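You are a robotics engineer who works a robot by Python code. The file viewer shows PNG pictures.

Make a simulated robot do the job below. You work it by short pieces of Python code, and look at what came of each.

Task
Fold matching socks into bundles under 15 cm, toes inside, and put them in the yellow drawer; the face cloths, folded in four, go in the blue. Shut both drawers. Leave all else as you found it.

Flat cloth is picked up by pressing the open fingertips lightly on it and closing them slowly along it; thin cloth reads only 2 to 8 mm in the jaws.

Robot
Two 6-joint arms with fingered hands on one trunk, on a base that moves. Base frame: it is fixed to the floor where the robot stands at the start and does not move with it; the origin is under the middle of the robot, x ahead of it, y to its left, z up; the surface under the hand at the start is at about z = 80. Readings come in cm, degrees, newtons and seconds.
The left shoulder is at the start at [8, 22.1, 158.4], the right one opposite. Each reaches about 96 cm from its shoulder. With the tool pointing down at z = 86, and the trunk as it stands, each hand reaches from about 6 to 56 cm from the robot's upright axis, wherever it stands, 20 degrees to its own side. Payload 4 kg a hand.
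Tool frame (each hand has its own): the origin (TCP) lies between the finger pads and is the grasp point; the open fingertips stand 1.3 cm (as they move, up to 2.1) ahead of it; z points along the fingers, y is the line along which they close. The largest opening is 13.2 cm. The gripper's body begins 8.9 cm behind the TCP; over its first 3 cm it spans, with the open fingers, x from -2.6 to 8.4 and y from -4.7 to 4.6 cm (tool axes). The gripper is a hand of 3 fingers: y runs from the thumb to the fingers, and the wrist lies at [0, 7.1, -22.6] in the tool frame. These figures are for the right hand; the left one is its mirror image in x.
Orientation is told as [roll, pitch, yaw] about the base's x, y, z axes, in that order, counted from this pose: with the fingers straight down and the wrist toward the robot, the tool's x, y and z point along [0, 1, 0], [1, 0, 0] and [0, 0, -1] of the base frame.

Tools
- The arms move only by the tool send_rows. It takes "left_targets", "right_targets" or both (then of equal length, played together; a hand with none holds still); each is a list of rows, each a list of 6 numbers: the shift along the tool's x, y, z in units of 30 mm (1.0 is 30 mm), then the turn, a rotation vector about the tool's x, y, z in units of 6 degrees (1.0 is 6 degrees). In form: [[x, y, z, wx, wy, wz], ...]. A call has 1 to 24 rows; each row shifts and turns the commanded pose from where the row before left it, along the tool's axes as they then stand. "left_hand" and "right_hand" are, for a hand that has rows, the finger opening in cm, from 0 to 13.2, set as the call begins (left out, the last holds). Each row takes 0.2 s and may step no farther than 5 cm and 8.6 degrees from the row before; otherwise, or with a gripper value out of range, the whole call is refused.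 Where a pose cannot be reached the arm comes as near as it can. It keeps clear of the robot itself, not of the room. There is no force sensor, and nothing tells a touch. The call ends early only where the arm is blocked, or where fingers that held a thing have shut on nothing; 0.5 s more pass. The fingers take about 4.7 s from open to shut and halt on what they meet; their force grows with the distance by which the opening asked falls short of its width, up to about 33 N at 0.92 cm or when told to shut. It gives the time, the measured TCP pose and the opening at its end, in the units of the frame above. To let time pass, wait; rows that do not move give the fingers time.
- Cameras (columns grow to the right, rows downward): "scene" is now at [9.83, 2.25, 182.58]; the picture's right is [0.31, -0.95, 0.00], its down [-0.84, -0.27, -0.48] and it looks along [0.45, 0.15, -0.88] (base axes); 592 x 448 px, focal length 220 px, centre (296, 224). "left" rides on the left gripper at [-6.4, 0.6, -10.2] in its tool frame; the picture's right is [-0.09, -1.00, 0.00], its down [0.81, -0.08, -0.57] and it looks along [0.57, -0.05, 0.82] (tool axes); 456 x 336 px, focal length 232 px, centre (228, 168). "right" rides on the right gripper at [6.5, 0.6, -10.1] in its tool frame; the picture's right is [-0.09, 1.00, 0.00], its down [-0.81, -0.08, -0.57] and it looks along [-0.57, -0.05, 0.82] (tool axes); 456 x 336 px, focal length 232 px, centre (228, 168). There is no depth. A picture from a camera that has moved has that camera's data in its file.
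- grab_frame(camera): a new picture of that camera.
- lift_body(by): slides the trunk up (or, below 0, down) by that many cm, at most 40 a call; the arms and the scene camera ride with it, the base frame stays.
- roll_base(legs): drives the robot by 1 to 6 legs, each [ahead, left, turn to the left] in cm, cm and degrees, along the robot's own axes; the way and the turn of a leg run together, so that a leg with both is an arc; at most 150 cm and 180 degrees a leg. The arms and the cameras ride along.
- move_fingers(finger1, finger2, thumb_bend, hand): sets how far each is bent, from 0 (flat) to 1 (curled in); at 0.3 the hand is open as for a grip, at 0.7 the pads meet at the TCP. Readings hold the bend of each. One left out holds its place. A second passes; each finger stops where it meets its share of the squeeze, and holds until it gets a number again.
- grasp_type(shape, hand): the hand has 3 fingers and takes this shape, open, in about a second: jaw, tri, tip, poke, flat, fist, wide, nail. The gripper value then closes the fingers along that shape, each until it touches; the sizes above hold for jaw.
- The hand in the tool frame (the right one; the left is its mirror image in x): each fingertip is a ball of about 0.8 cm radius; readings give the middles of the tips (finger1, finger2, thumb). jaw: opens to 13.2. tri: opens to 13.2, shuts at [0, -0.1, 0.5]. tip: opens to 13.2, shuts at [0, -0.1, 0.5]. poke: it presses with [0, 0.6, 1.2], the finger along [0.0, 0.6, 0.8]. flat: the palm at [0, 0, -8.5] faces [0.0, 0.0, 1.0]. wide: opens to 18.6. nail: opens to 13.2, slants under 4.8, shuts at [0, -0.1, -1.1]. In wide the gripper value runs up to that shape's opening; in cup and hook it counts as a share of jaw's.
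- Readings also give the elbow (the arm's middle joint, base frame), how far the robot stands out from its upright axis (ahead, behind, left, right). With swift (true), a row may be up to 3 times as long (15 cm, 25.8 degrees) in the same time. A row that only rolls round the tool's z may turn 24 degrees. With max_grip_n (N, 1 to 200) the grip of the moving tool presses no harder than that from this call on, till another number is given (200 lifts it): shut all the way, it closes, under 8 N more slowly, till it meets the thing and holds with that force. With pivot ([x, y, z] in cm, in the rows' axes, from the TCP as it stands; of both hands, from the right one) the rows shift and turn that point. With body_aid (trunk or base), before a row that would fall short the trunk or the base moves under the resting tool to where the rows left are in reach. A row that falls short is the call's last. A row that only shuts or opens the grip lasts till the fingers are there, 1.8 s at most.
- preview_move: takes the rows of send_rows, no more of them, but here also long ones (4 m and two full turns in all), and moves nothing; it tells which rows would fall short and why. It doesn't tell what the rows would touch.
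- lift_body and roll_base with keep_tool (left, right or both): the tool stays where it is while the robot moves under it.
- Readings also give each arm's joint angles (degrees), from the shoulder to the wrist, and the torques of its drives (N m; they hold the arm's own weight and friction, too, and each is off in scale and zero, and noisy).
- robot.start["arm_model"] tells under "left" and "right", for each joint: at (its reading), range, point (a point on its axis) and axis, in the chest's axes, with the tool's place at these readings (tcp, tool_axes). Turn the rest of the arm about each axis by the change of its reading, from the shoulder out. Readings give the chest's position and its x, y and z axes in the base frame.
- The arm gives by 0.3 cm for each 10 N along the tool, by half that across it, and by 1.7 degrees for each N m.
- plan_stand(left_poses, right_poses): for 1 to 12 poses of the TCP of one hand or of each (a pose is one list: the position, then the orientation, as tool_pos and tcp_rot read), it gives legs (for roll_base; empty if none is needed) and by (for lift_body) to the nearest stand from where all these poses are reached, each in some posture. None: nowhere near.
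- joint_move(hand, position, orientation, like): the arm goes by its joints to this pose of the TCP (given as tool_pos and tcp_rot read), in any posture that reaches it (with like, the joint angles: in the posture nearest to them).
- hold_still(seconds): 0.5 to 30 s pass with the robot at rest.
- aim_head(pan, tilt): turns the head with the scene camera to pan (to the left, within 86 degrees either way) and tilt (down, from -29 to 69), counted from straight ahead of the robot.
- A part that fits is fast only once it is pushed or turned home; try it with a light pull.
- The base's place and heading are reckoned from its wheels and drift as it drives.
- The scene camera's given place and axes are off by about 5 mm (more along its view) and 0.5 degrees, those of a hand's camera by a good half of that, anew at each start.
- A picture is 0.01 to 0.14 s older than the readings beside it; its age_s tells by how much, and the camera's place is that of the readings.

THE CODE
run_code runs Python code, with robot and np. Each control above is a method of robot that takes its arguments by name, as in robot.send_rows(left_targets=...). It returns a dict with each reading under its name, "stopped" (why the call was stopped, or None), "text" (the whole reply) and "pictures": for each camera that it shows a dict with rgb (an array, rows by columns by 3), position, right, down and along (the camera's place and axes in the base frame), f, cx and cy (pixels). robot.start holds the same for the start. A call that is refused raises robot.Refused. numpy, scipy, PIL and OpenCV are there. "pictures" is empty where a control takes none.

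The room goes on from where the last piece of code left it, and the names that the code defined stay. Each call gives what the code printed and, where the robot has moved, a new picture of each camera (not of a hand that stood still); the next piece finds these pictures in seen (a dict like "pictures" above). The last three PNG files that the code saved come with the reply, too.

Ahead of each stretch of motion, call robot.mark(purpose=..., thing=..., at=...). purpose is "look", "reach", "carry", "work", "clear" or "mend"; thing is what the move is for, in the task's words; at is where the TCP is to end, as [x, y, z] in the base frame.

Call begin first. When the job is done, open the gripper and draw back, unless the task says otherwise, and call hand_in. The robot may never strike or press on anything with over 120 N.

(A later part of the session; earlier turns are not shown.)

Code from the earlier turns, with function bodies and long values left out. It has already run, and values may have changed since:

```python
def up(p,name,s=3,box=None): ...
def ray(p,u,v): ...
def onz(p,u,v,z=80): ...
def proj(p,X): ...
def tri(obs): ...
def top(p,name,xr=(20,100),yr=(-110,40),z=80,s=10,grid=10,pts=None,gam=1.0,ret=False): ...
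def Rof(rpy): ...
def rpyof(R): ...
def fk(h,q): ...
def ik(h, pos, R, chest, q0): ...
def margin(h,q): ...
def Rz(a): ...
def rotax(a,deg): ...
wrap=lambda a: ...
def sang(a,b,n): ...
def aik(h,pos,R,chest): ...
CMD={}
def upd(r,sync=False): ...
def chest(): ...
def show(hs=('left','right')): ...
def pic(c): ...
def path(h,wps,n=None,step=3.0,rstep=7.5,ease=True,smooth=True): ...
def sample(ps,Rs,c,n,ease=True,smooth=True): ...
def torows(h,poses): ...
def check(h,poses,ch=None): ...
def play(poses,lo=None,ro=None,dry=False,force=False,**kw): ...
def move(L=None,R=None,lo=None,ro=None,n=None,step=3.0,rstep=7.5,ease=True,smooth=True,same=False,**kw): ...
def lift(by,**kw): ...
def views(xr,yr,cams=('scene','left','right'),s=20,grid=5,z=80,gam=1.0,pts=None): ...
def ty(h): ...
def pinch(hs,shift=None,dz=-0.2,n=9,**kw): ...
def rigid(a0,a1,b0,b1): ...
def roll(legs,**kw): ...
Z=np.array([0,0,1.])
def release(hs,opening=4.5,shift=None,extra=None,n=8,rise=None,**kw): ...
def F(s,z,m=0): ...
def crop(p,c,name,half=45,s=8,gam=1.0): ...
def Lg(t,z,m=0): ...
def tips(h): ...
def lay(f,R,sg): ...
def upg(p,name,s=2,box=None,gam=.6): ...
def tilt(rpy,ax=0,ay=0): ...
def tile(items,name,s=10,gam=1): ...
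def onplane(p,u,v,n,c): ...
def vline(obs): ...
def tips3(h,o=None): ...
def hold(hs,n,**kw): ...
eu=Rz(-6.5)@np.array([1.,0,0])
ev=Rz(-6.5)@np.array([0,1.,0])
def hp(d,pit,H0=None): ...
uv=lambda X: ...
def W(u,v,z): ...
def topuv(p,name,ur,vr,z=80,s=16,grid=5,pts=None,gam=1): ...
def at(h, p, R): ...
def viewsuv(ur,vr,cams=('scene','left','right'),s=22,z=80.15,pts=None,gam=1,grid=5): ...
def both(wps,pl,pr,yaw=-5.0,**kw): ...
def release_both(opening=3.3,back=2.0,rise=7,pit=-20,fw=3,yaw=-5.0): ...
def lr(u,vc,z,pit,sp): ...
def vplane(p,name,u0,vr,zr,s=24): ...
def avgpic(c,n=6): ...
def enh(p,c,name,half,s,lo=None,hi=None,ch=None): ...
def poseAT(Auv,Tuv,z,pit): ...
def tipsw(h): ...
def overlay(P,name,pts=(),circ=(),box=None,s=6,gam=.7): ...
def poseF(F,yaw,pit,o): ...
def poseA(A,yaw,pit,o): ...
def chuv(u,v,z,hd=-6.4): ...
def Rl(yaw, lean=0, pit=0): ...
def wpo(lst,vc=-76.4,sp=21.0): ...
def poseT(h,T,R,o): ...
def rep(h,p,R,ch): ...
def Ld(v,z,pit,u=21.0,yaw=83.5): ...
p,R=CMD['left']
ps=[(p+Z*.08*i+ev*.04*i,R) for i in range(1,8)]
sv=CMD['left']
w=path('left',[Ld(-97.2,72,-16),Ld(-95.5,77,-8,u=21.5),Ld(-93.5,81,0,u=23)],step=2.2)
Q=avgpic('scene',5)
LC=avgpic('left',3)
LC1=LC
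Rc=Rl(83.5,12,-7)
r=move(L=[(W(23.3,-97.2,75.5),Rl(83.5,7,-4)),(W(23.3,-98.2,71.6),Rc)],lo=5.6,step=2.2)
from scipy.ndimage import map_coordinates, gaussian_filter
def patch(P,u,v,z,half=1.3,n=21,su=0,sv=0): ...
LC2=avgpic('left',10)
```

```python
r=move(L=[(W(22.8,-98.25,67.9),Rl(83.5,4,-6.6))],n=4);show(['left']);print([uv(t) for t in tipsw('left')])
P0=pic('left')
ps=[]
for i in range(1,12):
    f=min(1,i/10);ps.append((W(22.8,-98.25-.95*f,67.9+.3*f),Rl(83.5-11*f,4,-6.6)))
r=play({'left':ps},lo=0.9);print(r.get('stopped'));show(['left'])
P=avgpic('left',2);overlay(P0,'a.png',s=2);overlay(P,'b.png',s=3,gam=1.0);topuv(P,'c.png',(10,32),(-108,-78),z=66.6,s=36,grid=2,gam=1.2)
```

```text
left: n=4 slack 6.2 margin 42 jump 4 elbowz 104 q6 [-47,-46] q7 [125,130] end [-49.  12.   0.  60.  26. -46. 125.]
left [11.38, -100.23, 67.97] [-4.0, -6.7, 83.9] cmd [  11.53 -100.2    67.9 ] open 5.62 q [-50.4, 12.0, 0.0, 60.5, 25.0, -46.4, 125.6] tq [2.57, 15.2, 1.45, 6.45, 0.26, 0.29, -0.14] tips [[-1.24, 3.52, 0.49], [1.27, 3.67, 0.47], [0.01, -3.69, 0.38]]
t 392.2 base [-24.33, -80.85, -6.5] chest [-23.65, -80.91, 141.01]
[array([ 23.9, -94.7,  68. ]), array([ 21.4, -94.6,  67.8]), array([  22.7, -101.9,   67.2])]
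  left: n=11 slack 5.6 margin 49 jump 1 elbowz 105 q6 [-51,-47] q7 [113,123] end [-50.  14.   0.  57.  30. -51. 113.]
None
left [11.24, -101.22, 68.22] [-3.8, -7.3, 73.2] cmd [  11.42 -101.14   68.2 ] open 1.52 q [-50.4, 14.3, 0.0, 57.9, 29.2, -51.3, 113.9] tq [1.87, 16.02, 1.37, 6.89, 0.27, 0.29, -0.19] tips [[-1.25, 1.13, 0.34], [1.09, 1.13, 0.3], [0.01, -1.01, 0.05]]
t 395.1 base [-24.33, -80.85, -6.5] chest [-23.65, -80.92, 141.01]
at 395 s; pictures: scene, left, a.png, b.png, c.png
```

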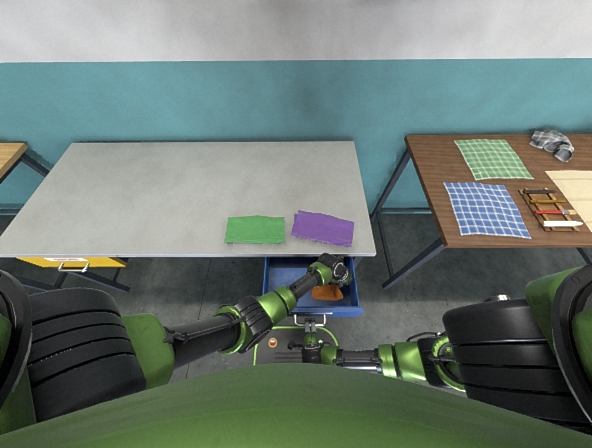

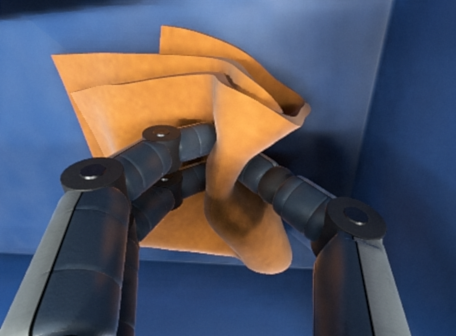

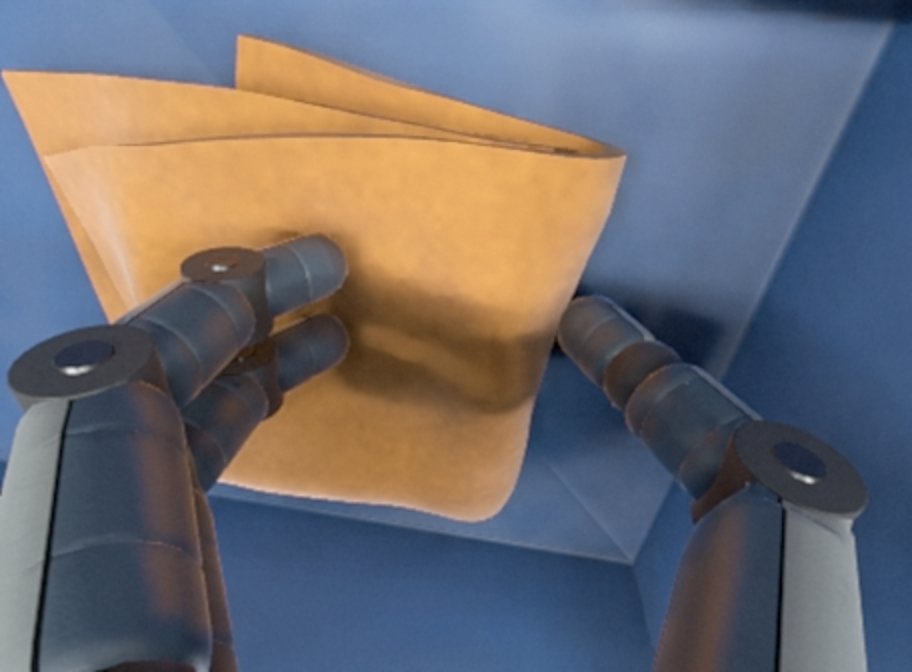

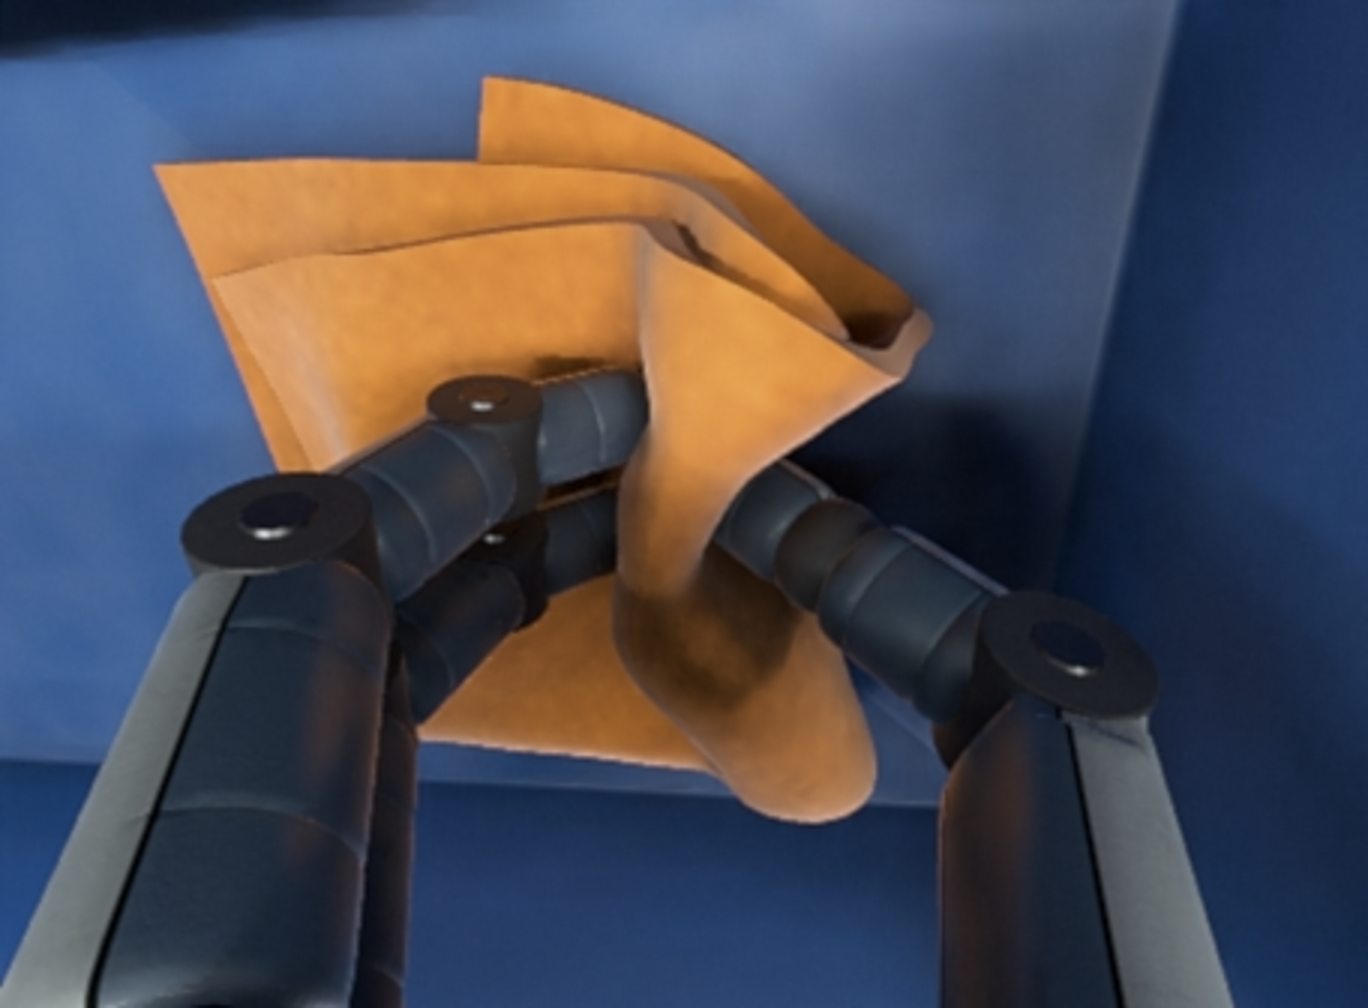

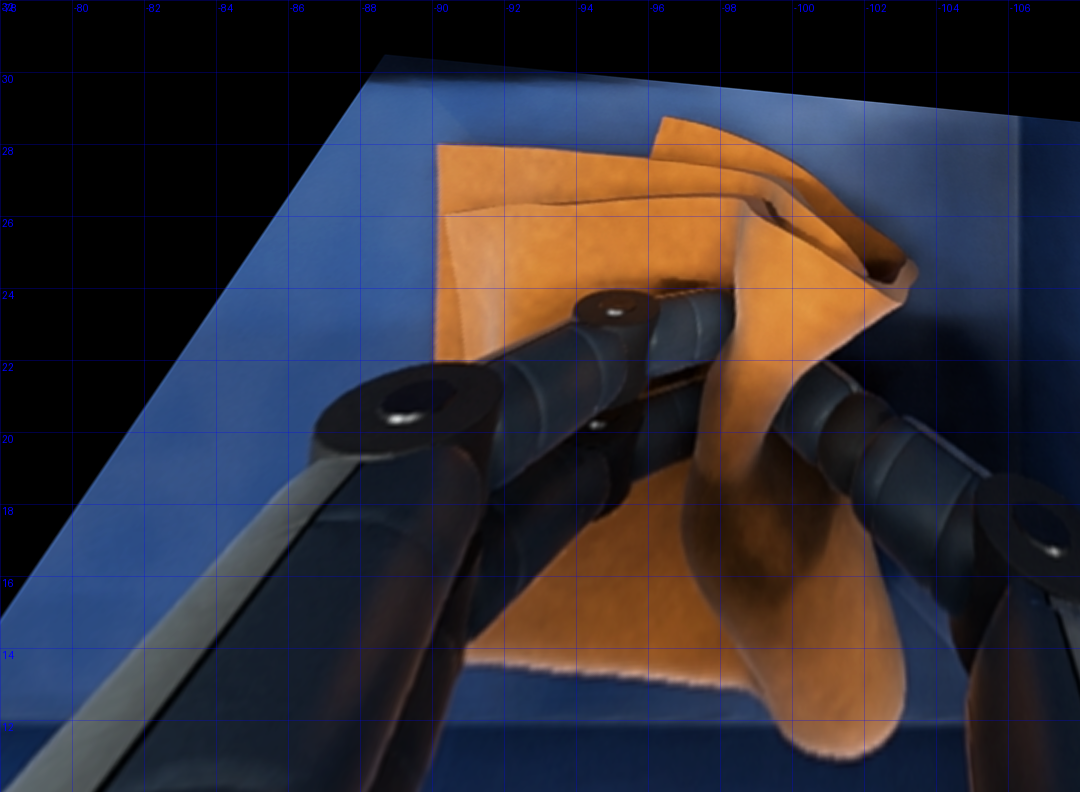

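```python
r=hold(['left'],2,lo=0)
robot.mark(purpose='mend',thing='orange face cloth: lay it down the other way',at=list(W(21,-80,68.6)))
r=move(L=[(W(22.3,-98.5,72),Rl(76,2,-3)),(W(21.6,-98.3,77),Rl(81,0,8)),(W(21.2,-98.5,80.3),Rl(84,0,22))],step=1.5);print(r.get('stopped'));show(['left'])
P=avgpic('left',2);overlay(P,'b.png',s=3,gam=1.0)
Q=avgpic('scene',5);topuv(Q,'a.png',(8,36),(-110,-66),z=70,s=26,gam=.7,grid=2)
move(L=[Ld(-96.5,77.8,30),Ld(-91.5,75.8,34),Ld(-86,73.5,34),Ld(-82.5,71,29),Ld(-80,68.7,22)],step=1.6,dry=True)
```

```text
left: n=2 slack 5.6 margin 55 jump 0 elbowz 106 q6 [-51,-51] q7 [113,113] end [-50.  14.   0.  57.  30. -51. 113.]
  left: n=10 slack 6.3 margin 54 jump 6 elbowz 103 q6 [-59,-53] q7 [109,118] end [-39.  -3.   0.  92.  57. -55. 109.]
None
left [9.8, -100.32, 80.35] [-0.2, 21.8, 83.9] cmd [   9.91 -100.27   80.3 ] open 1.45 q [-39.9, -3.4, 0.0, 92.1, 55.7, -54.5, 110.1] tq [2.43, 9.58, 1.46, 8.06, 0.9, 0.52, -0.11] tips [[-1.23, 1.15, 0.25], [1.23, 0.97, 0.36], [0.01, -1.01, 0.05]]
t 398.3 base [-24.33, -80.85, -6.5] chest [-23.66, -80.88, 141.01]
  left: n=15 slack 11.2 margin 40 jump 9 elbowz 103 q6 [-75,-55] q7 [72,104] end [ -8.  -9.   0.  77.  66. -73.  73.]
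at 400 s; pictures: scene, left, b.png, a.png
```

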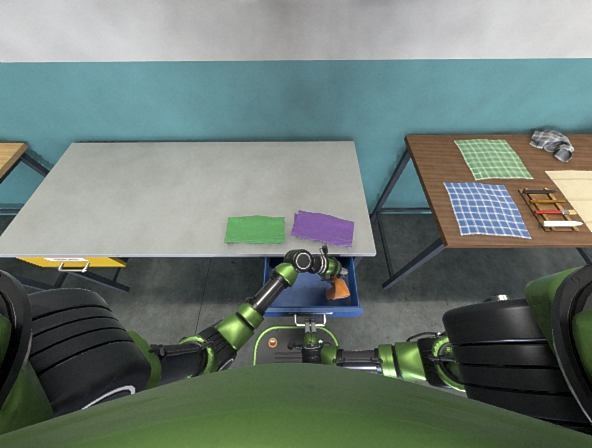

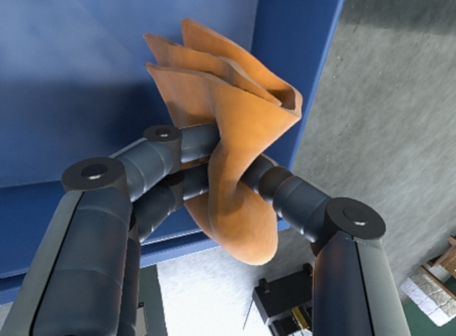

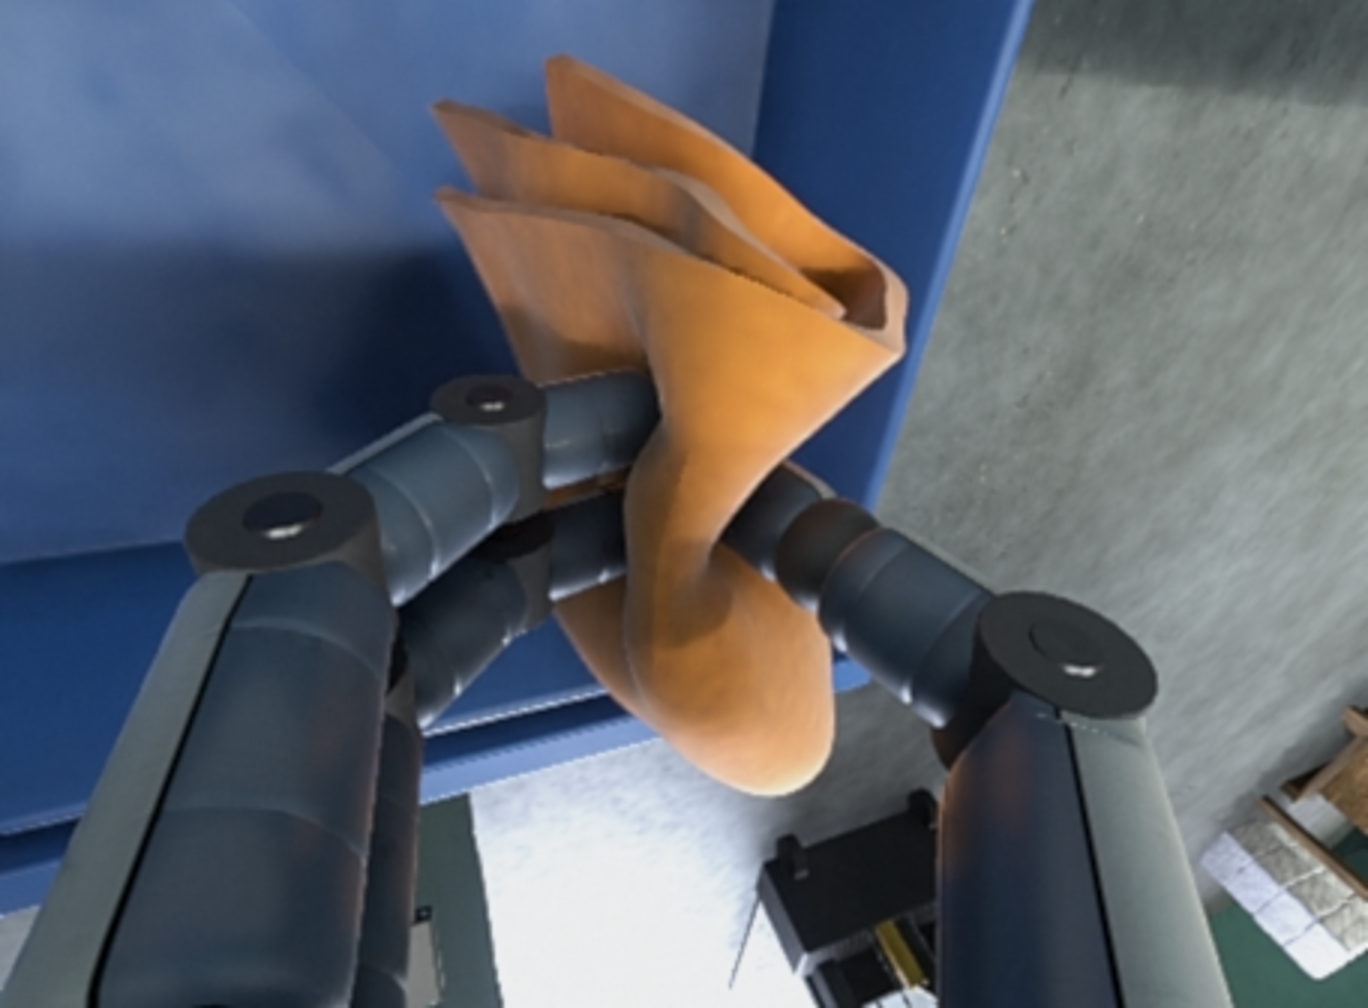

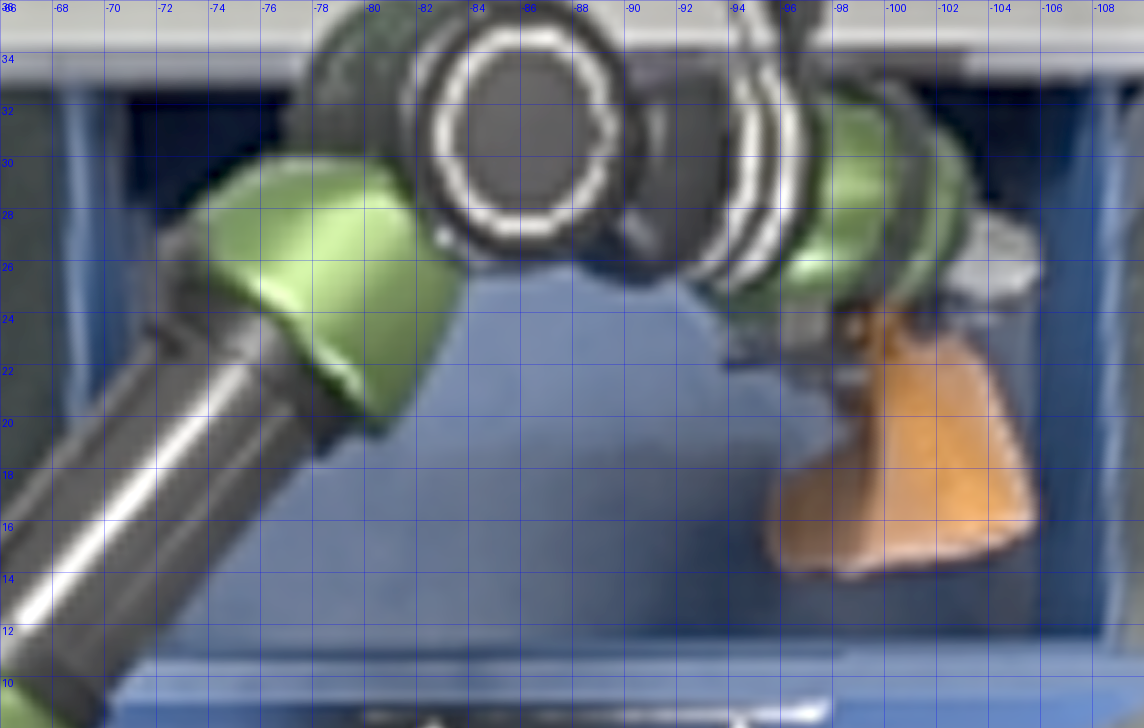

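```python
r=move(L=[Ld(-97.3,76.3,32),Ld(-92,74.6,36),Ld(-86.5,73.0,35)],step=1.5);print(r.get('stopped'));show(['left'])
P=avgpic('left',2);overlay(P,'b.png',s=3,gam=1.0);topuv(P,'c.png',(10,32),(-104,-74),z=66.6,s=36,grid=2,gam=1.2)
Q=avgpic('scene',5);topuv(Q,'a.png',(8,36),(-110,-66),z=67,s=26,gam=.7,grid=2)
```

```text
left: n=12 slack 11.3 margin 43 jump 8 elbowz 103 q6 [-72,-53] q7 [72,104] end [-13.  -9.   0.  77.  80. -72.  72.]
None
left [10.9, -88.35, 73.06] [-0.3, 35.1, 83.4] cmd [ 11.07 -88.32  73.  ] open 1.48 q [-14.5, -9.3, 0.0, 78.2, 80.7, -71.6, 71.9] tq [2.12, 5.65, 1.35, 7.1, 1.01, -0.24, -0.04] tips [[-1.22, 0.94, 0.34], [1.23, 0.97, 0.36], [-0.02, -1.13, 0.11]]
t 402.9 base [-24.33, -80.85, -6.5] chest [-23.67, -80.84, 141.01]
at 403 s; pictures: scene, left, b.png, c.png, a.png
```

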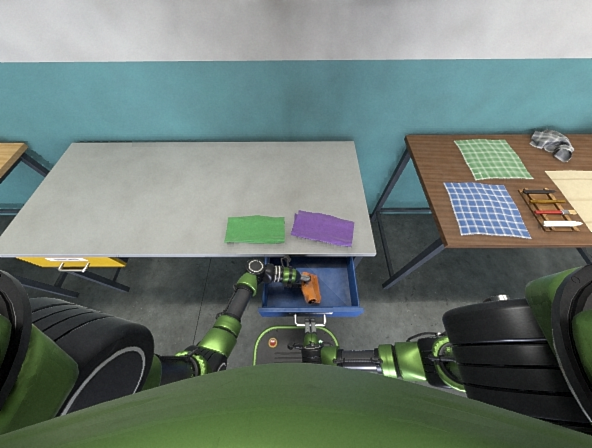

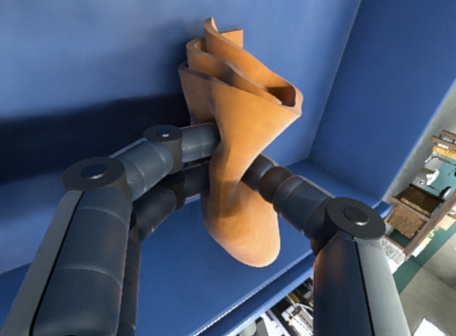

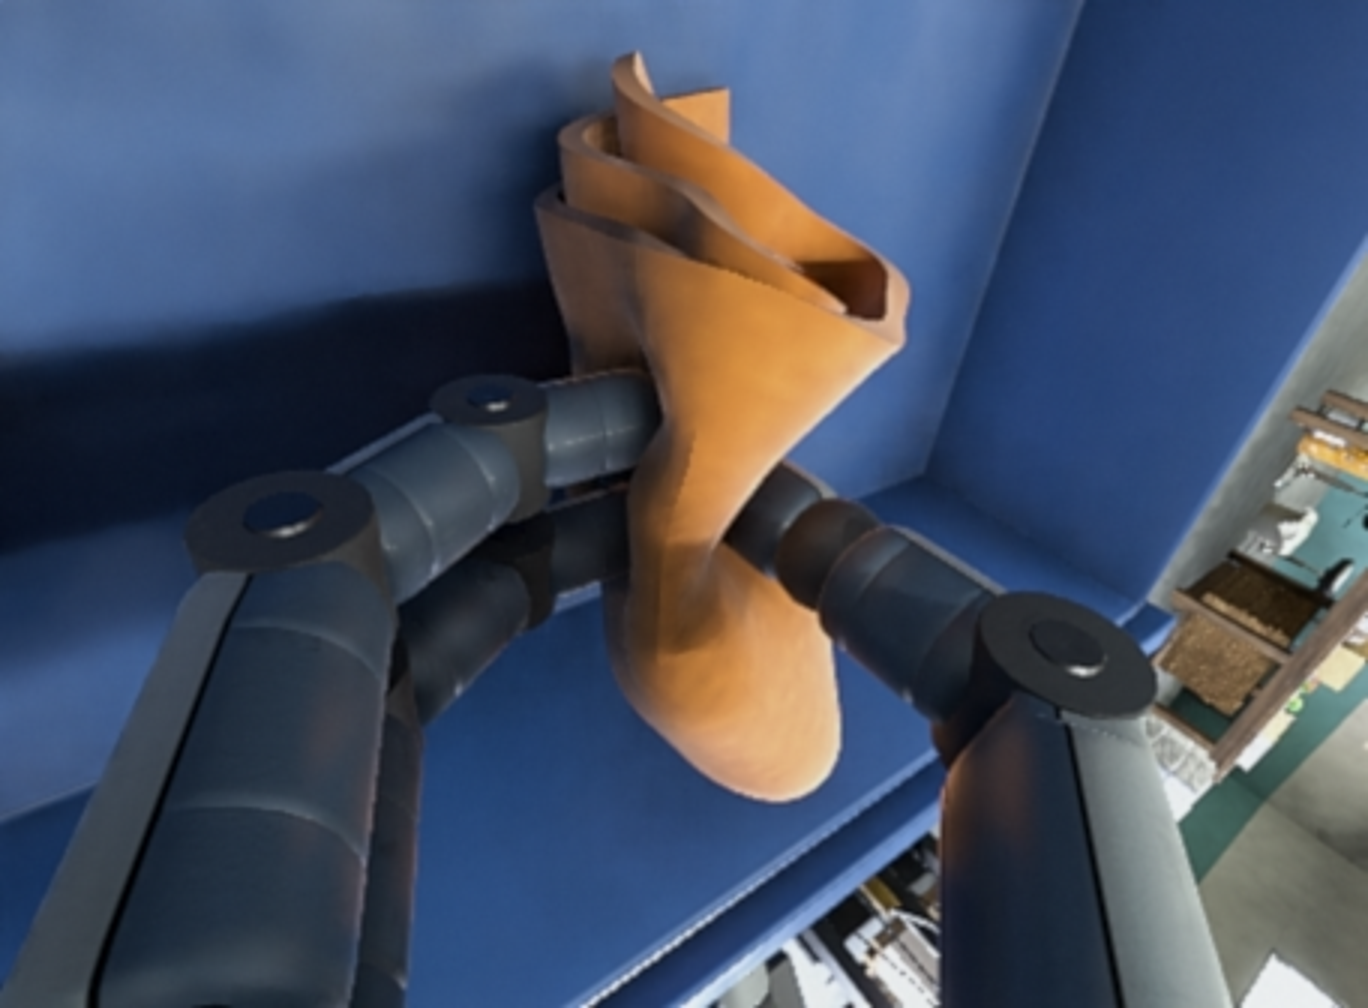

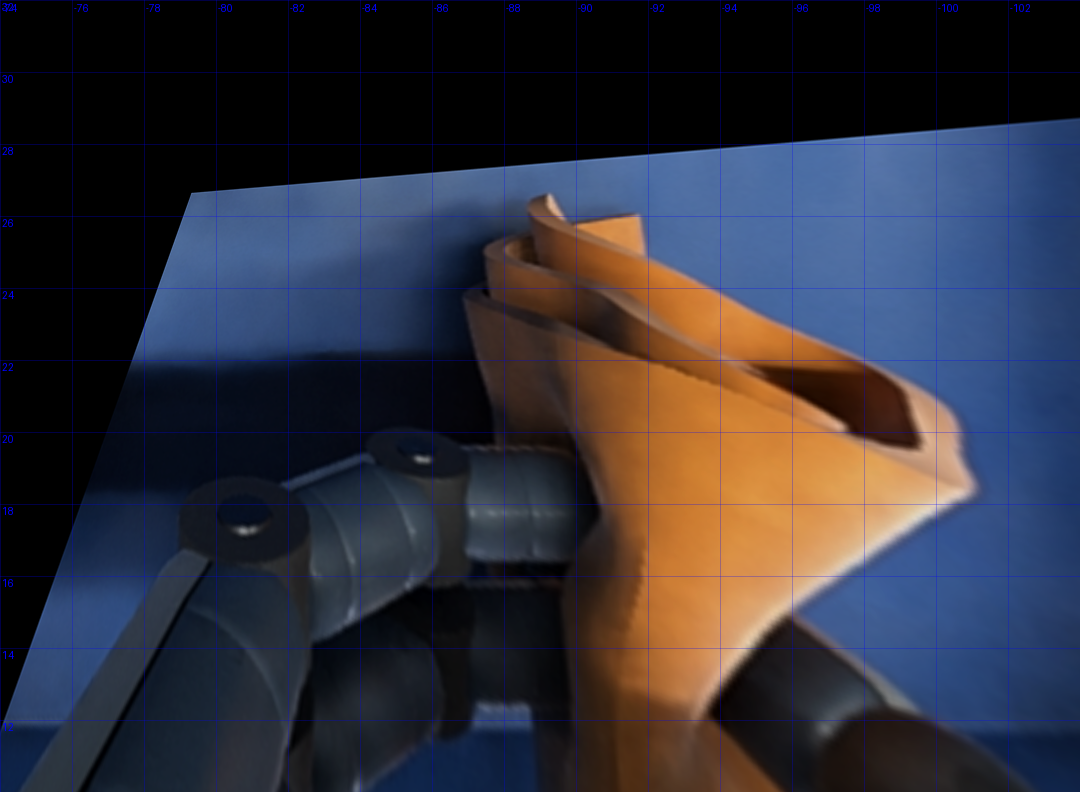

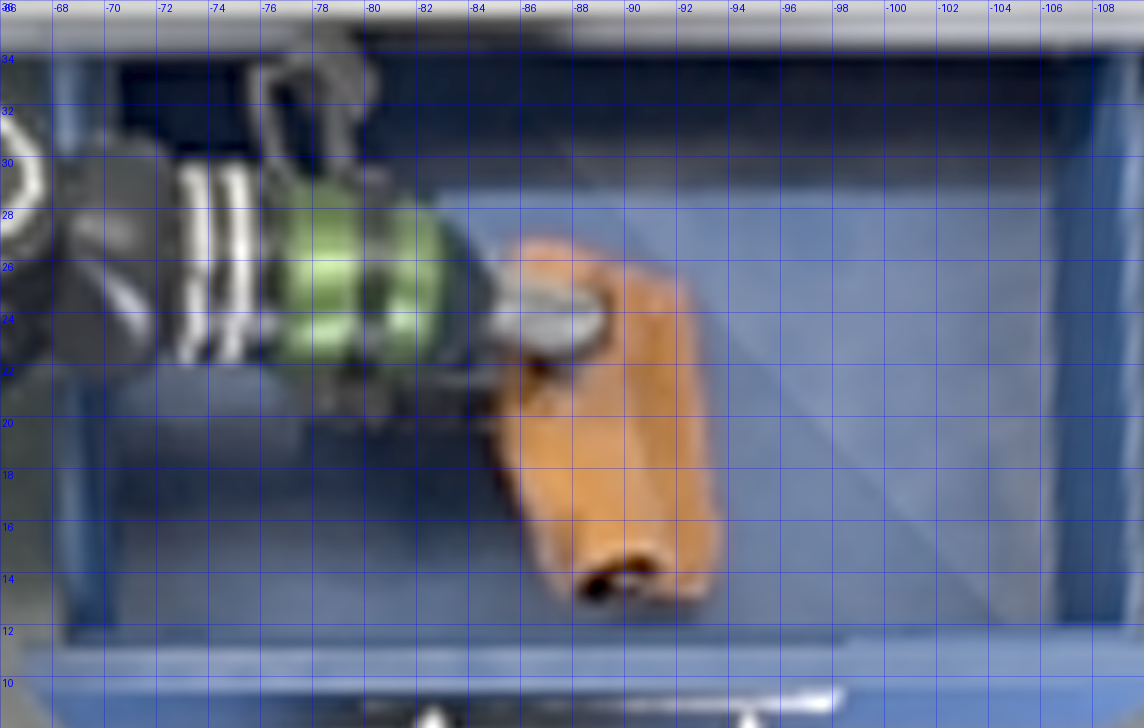

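```python
r=move(L=[Ld(-83,70.9,33),Ld(-80.6,68.8,29)],step=1.4);print(r.get('stopped'));show(['left'])
P=avgpic('left',2);overlay(P,'b.png',s=3,gam=1.0)
Q=avgpic('scene',5);topuv(Q,'a.png',(8,36),(-110,-66),z=67,s=26,gam=.7,grid=2)
```

```text
left: n=7 slack 9.6 margin 38 jump 2 elbowz 103 q6 [-77,-73] q7 [67,71] end [ -5.  -8.   0.  72.  73. -77.  67.]
None
left [11.53, -82.51, 68.87] [0.0, 28.9, 83.5] cmd [ 11.74 -82.46  68.8 ] open 1.48 q [-5.9, -8.4, 0.0, 73.0, 72.9, -76.2, 67.7] tq [2.46, 6.33, 1.48, 5.97, 0.68, -0.04, -0.07] tips [[-1.18, 1.1, 0.32], [1.23, 0.97, 0.36], [-0.01, -0.99, 0.14]]
t 404.8 base [-24.33, -80.85, -6.5] chest [-23.68, -80.83, 141.01]
at 405 s; pictures: scene, left, b.png, a.png
```

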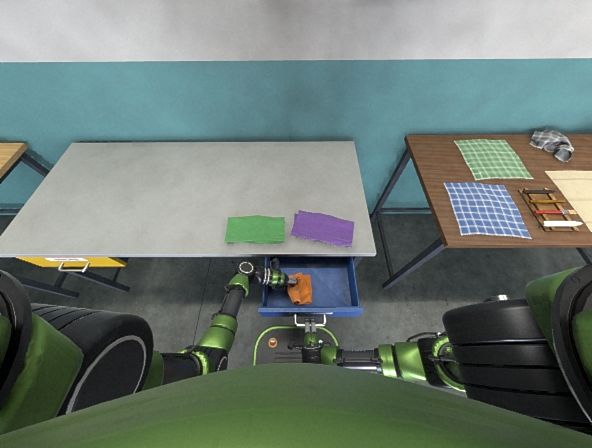

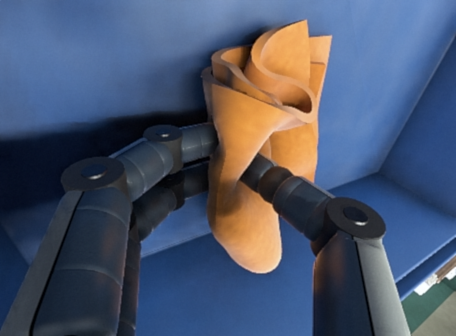

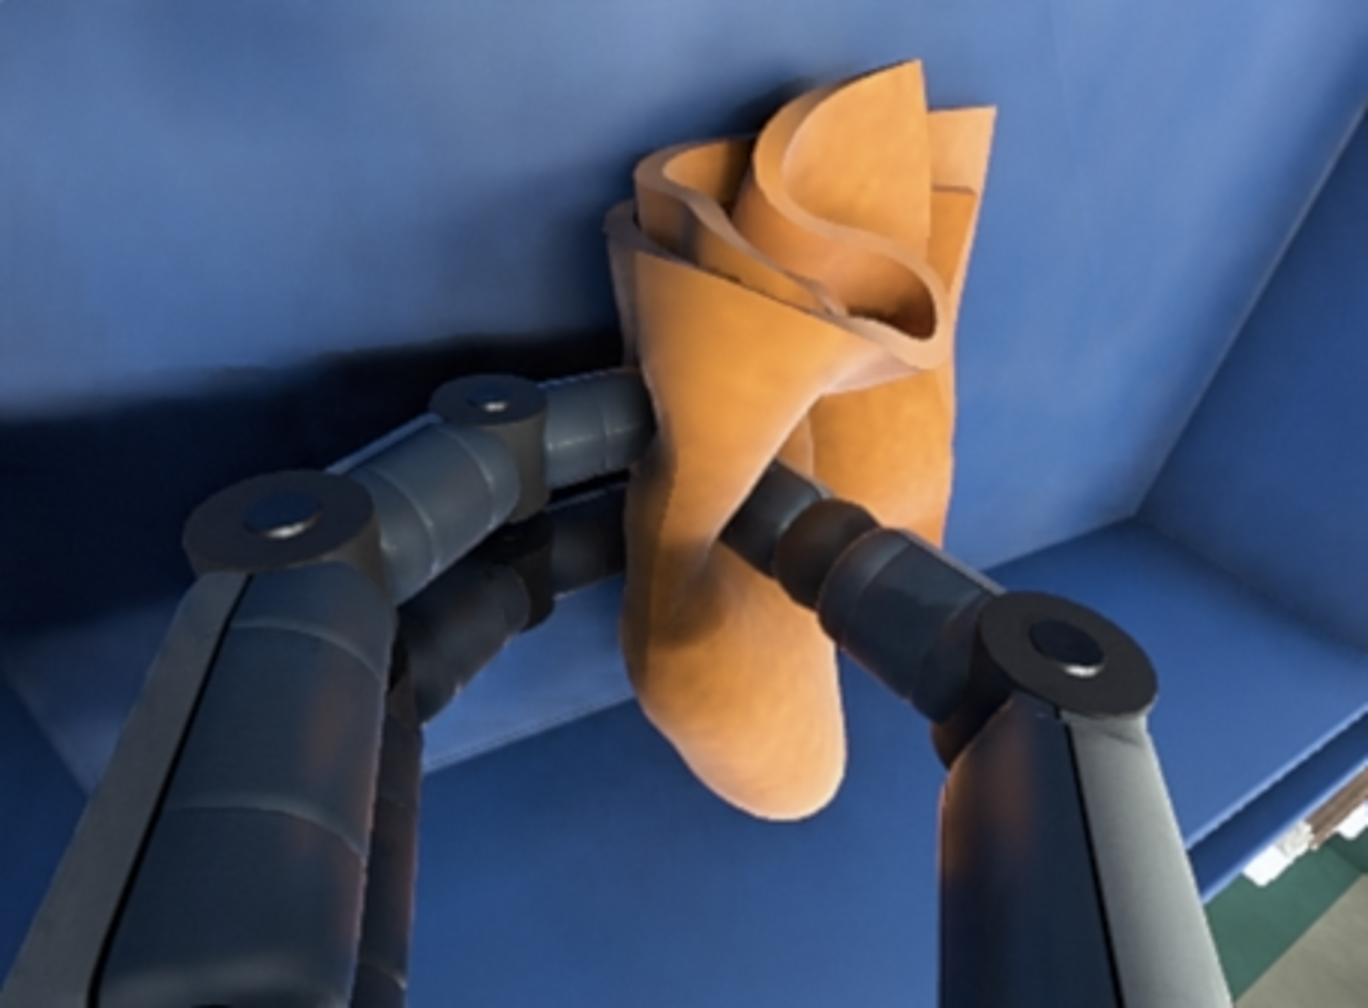

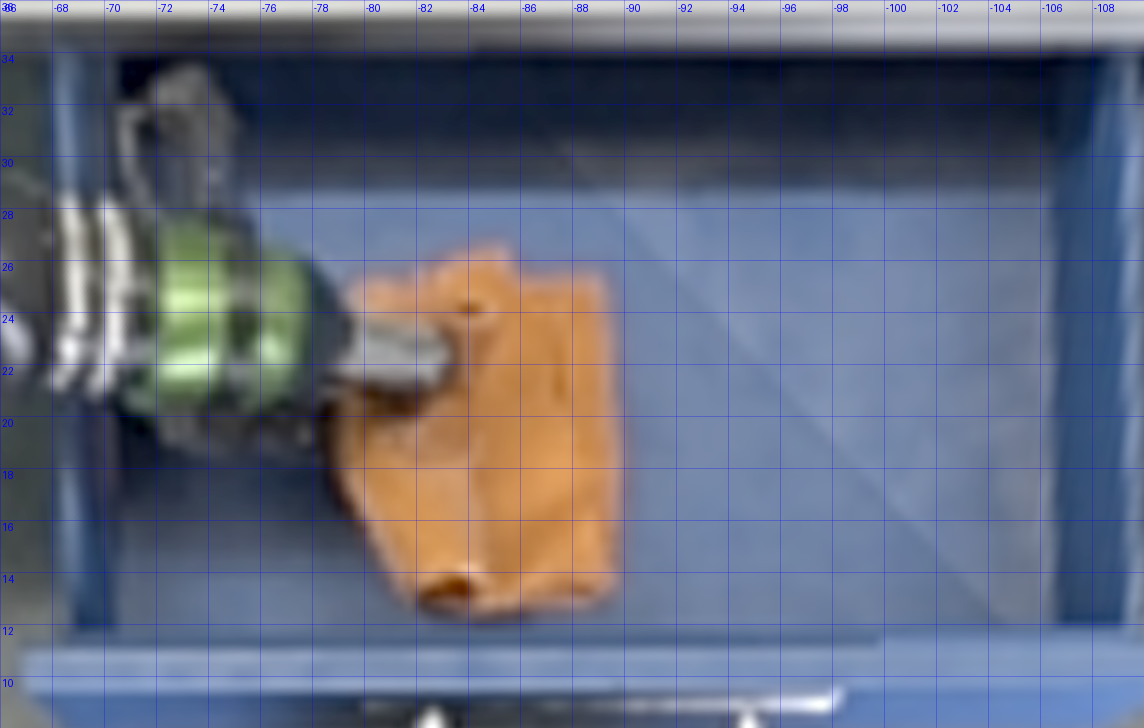

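```python
robot.mark(purpose='clear',thing='orange face cloth',at=list(W(22.5,-82,81)))
ps=[Ld(-80.6+1.2*f,68.8+.35*f,29-11*f) for f in np.linspace(0,1,7)[1:]]
sv=CMD['left'];CMD['left']=ps[-1]
w=path('left',[Ld(-78.4,71,8),Ld(-78.2,74,3),Ld(-80,78,0,u=21.7),Ld(-82,81,0,u=23)],step=1.8);CMD['left']=sv
r=play({'left':ps+sample(*w,8)},lo=4.3);print(r.get('stopped'));show(['left'])
Q=avgpic('scene',5);topuv(Q,'a.png',(8,36),(-110,-66),z=67,s=26,gam=.7,grid=2)
LC=avgpic('left',3);overlay(LC,'b.png',s=3,gam=1.0);topuv(LC,'c.png',(10,32),(-98,-68),z=66.6,s=36,grid=2,gam=1.2)
```

```text
left: n=14 slack 10.1 margin 35 jump 9 elbowz 103 q6 [-80,-71] q7 [69,114] end [-25.  -8.   0. 105.  36. -80. 114.]
None
left [13.4, -84.07, 81.05] [-0.1, -0.2, 83.3] cmd [ 13.57 -84.08  81.  ] open 4.25 q [-25.9, -8.5, 0.0, 105.4, 36.0, -79.4, 114.2] tq [1.31, 8.13, 1.4, 7.84, 0.56, 0.24, -0.05] tips [[-1.22, 2.83, 0.5], [1.29, 2.81, 0.49], [0.0, -3.03, 0.4]]
t 408.2 base [-24.33, -80.85, -6.5] chest [-23.67, -80.85, 141.01]
at 408 s; pictures: scene, left, a.png, b.png, c.png
```

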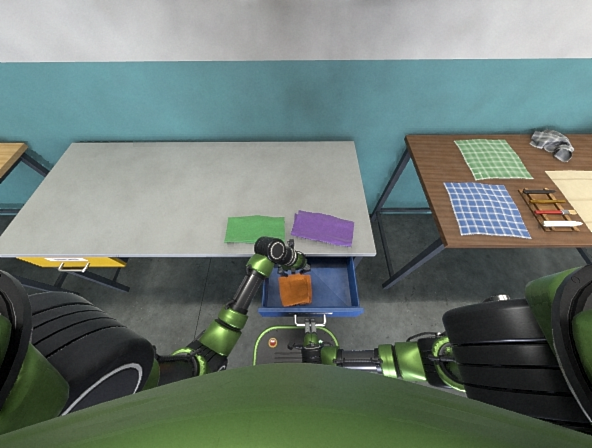

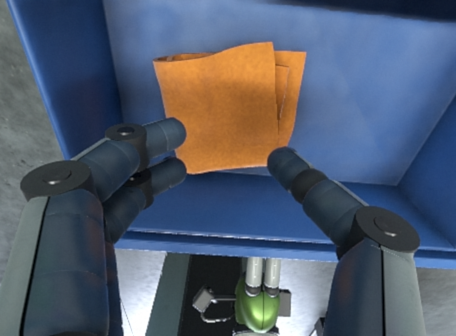

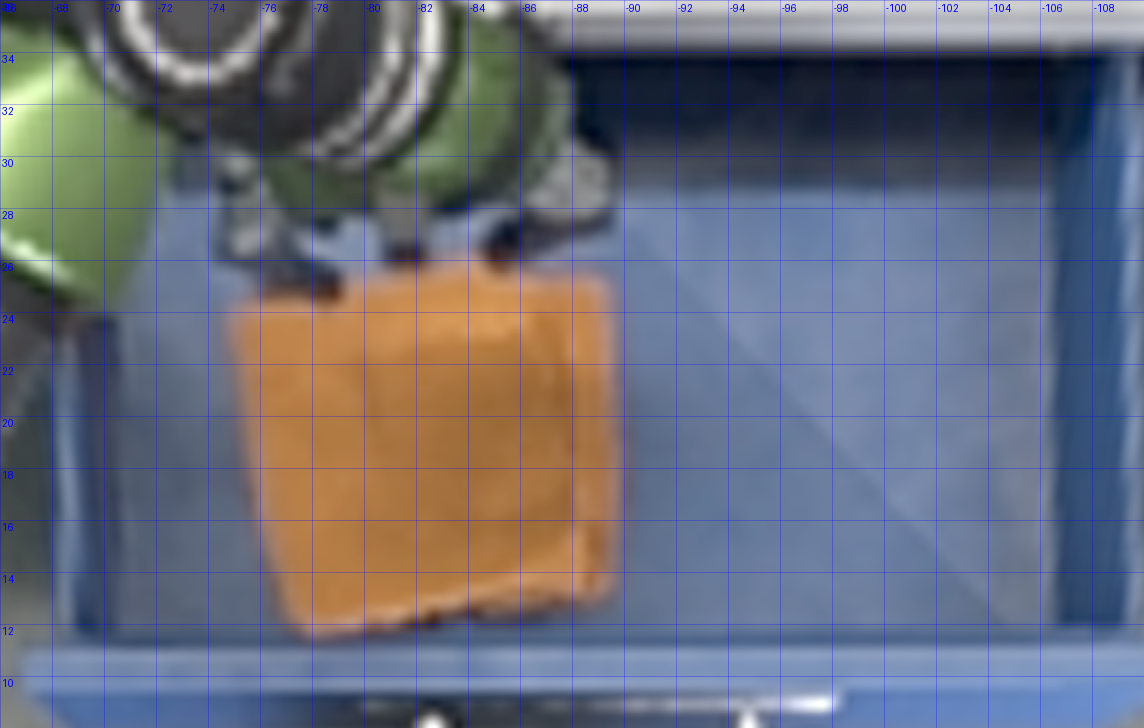

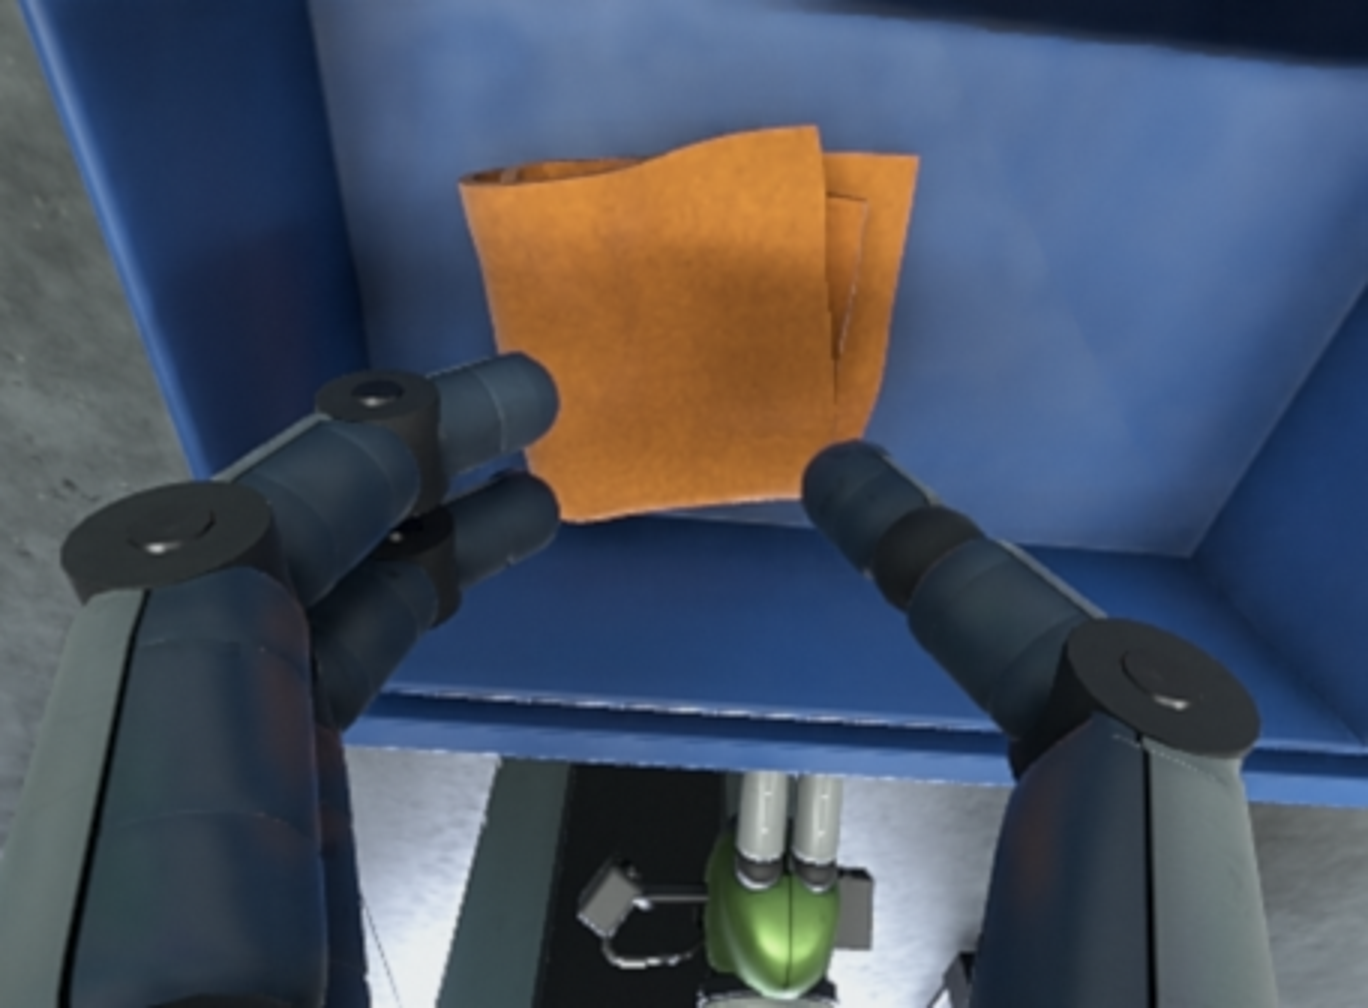

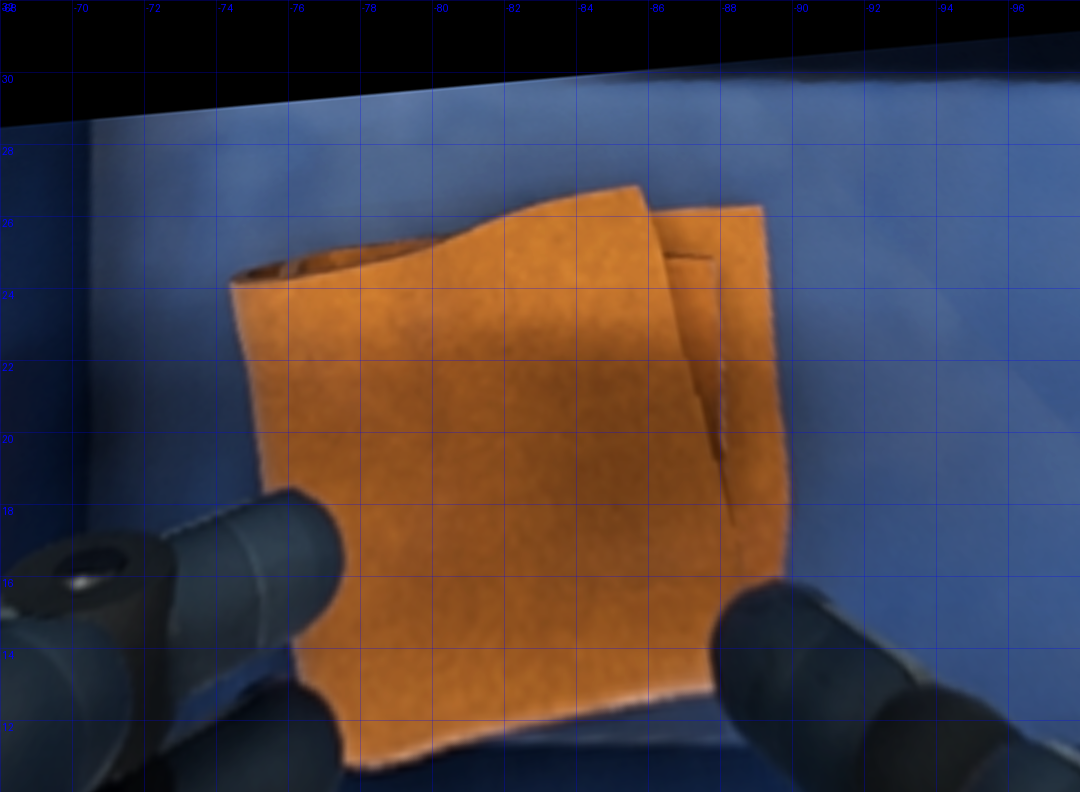

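```python
pP=W(42.8,-93.0,81.75);RP=Rof([0,0,76])
robot.mark(purpose='reach',thing='purple face cloth: middle of the strip',at=list(pP))
r=move(L=[(W(27,-84.5,86.5),Rof([0,0,82])),(W(37,-90,90.5),Rof([0,0,78])),(W(42.8,-93,89),RP)],lo=6.0,step=3.0);print(r.get('stopped'));show(['left'])
T=tipsw('left');P=avgpic('left',3)
topuv(P,'b.png',(30,56),(-112,-76),z=80.9,s=32,grid=2,pts=[t*[1,1,0]+Z*80.9 for t in T],gam=1.2);print([uv(t) for t in T],uv(P['position']))
```

```text
left: n=10 slack 8.5 margin 24 jump 7 elbowz 103 q6 [-91,-82] q7 [110,119] end [-26.  30.   0.  68.  38. -85. 110.]
None
left [31.78, -97.34, 89.05] [0.1, -0.2, 75.9] cmd [ 32.   -97.25  89.  ] open 5.97 q [-27.1, 29.3, 0.0, 69.8, 37.4, -85.0, 110.6] tq [1.75, 22.92, 1.48, 7.39, 0.53, 0.38, -0.15] tips [[-1.24, 3.85, 0.54], [1.21, 3.77, 0.46], [-0.01, -3.82, 0.49]]
t 410.8 base [-24.33, -80.85, -6.5] chest [-23.56, -80.92, 141.01]
[array([ 44.3, -89.5,  88.5]), array([ 41.9, -89.2,  88.6]), array([ 42.1, -96.9,  88.5])] [ 49.1 -93.4  99.2]
at 411 s; pictures: scene, left, b.png
```

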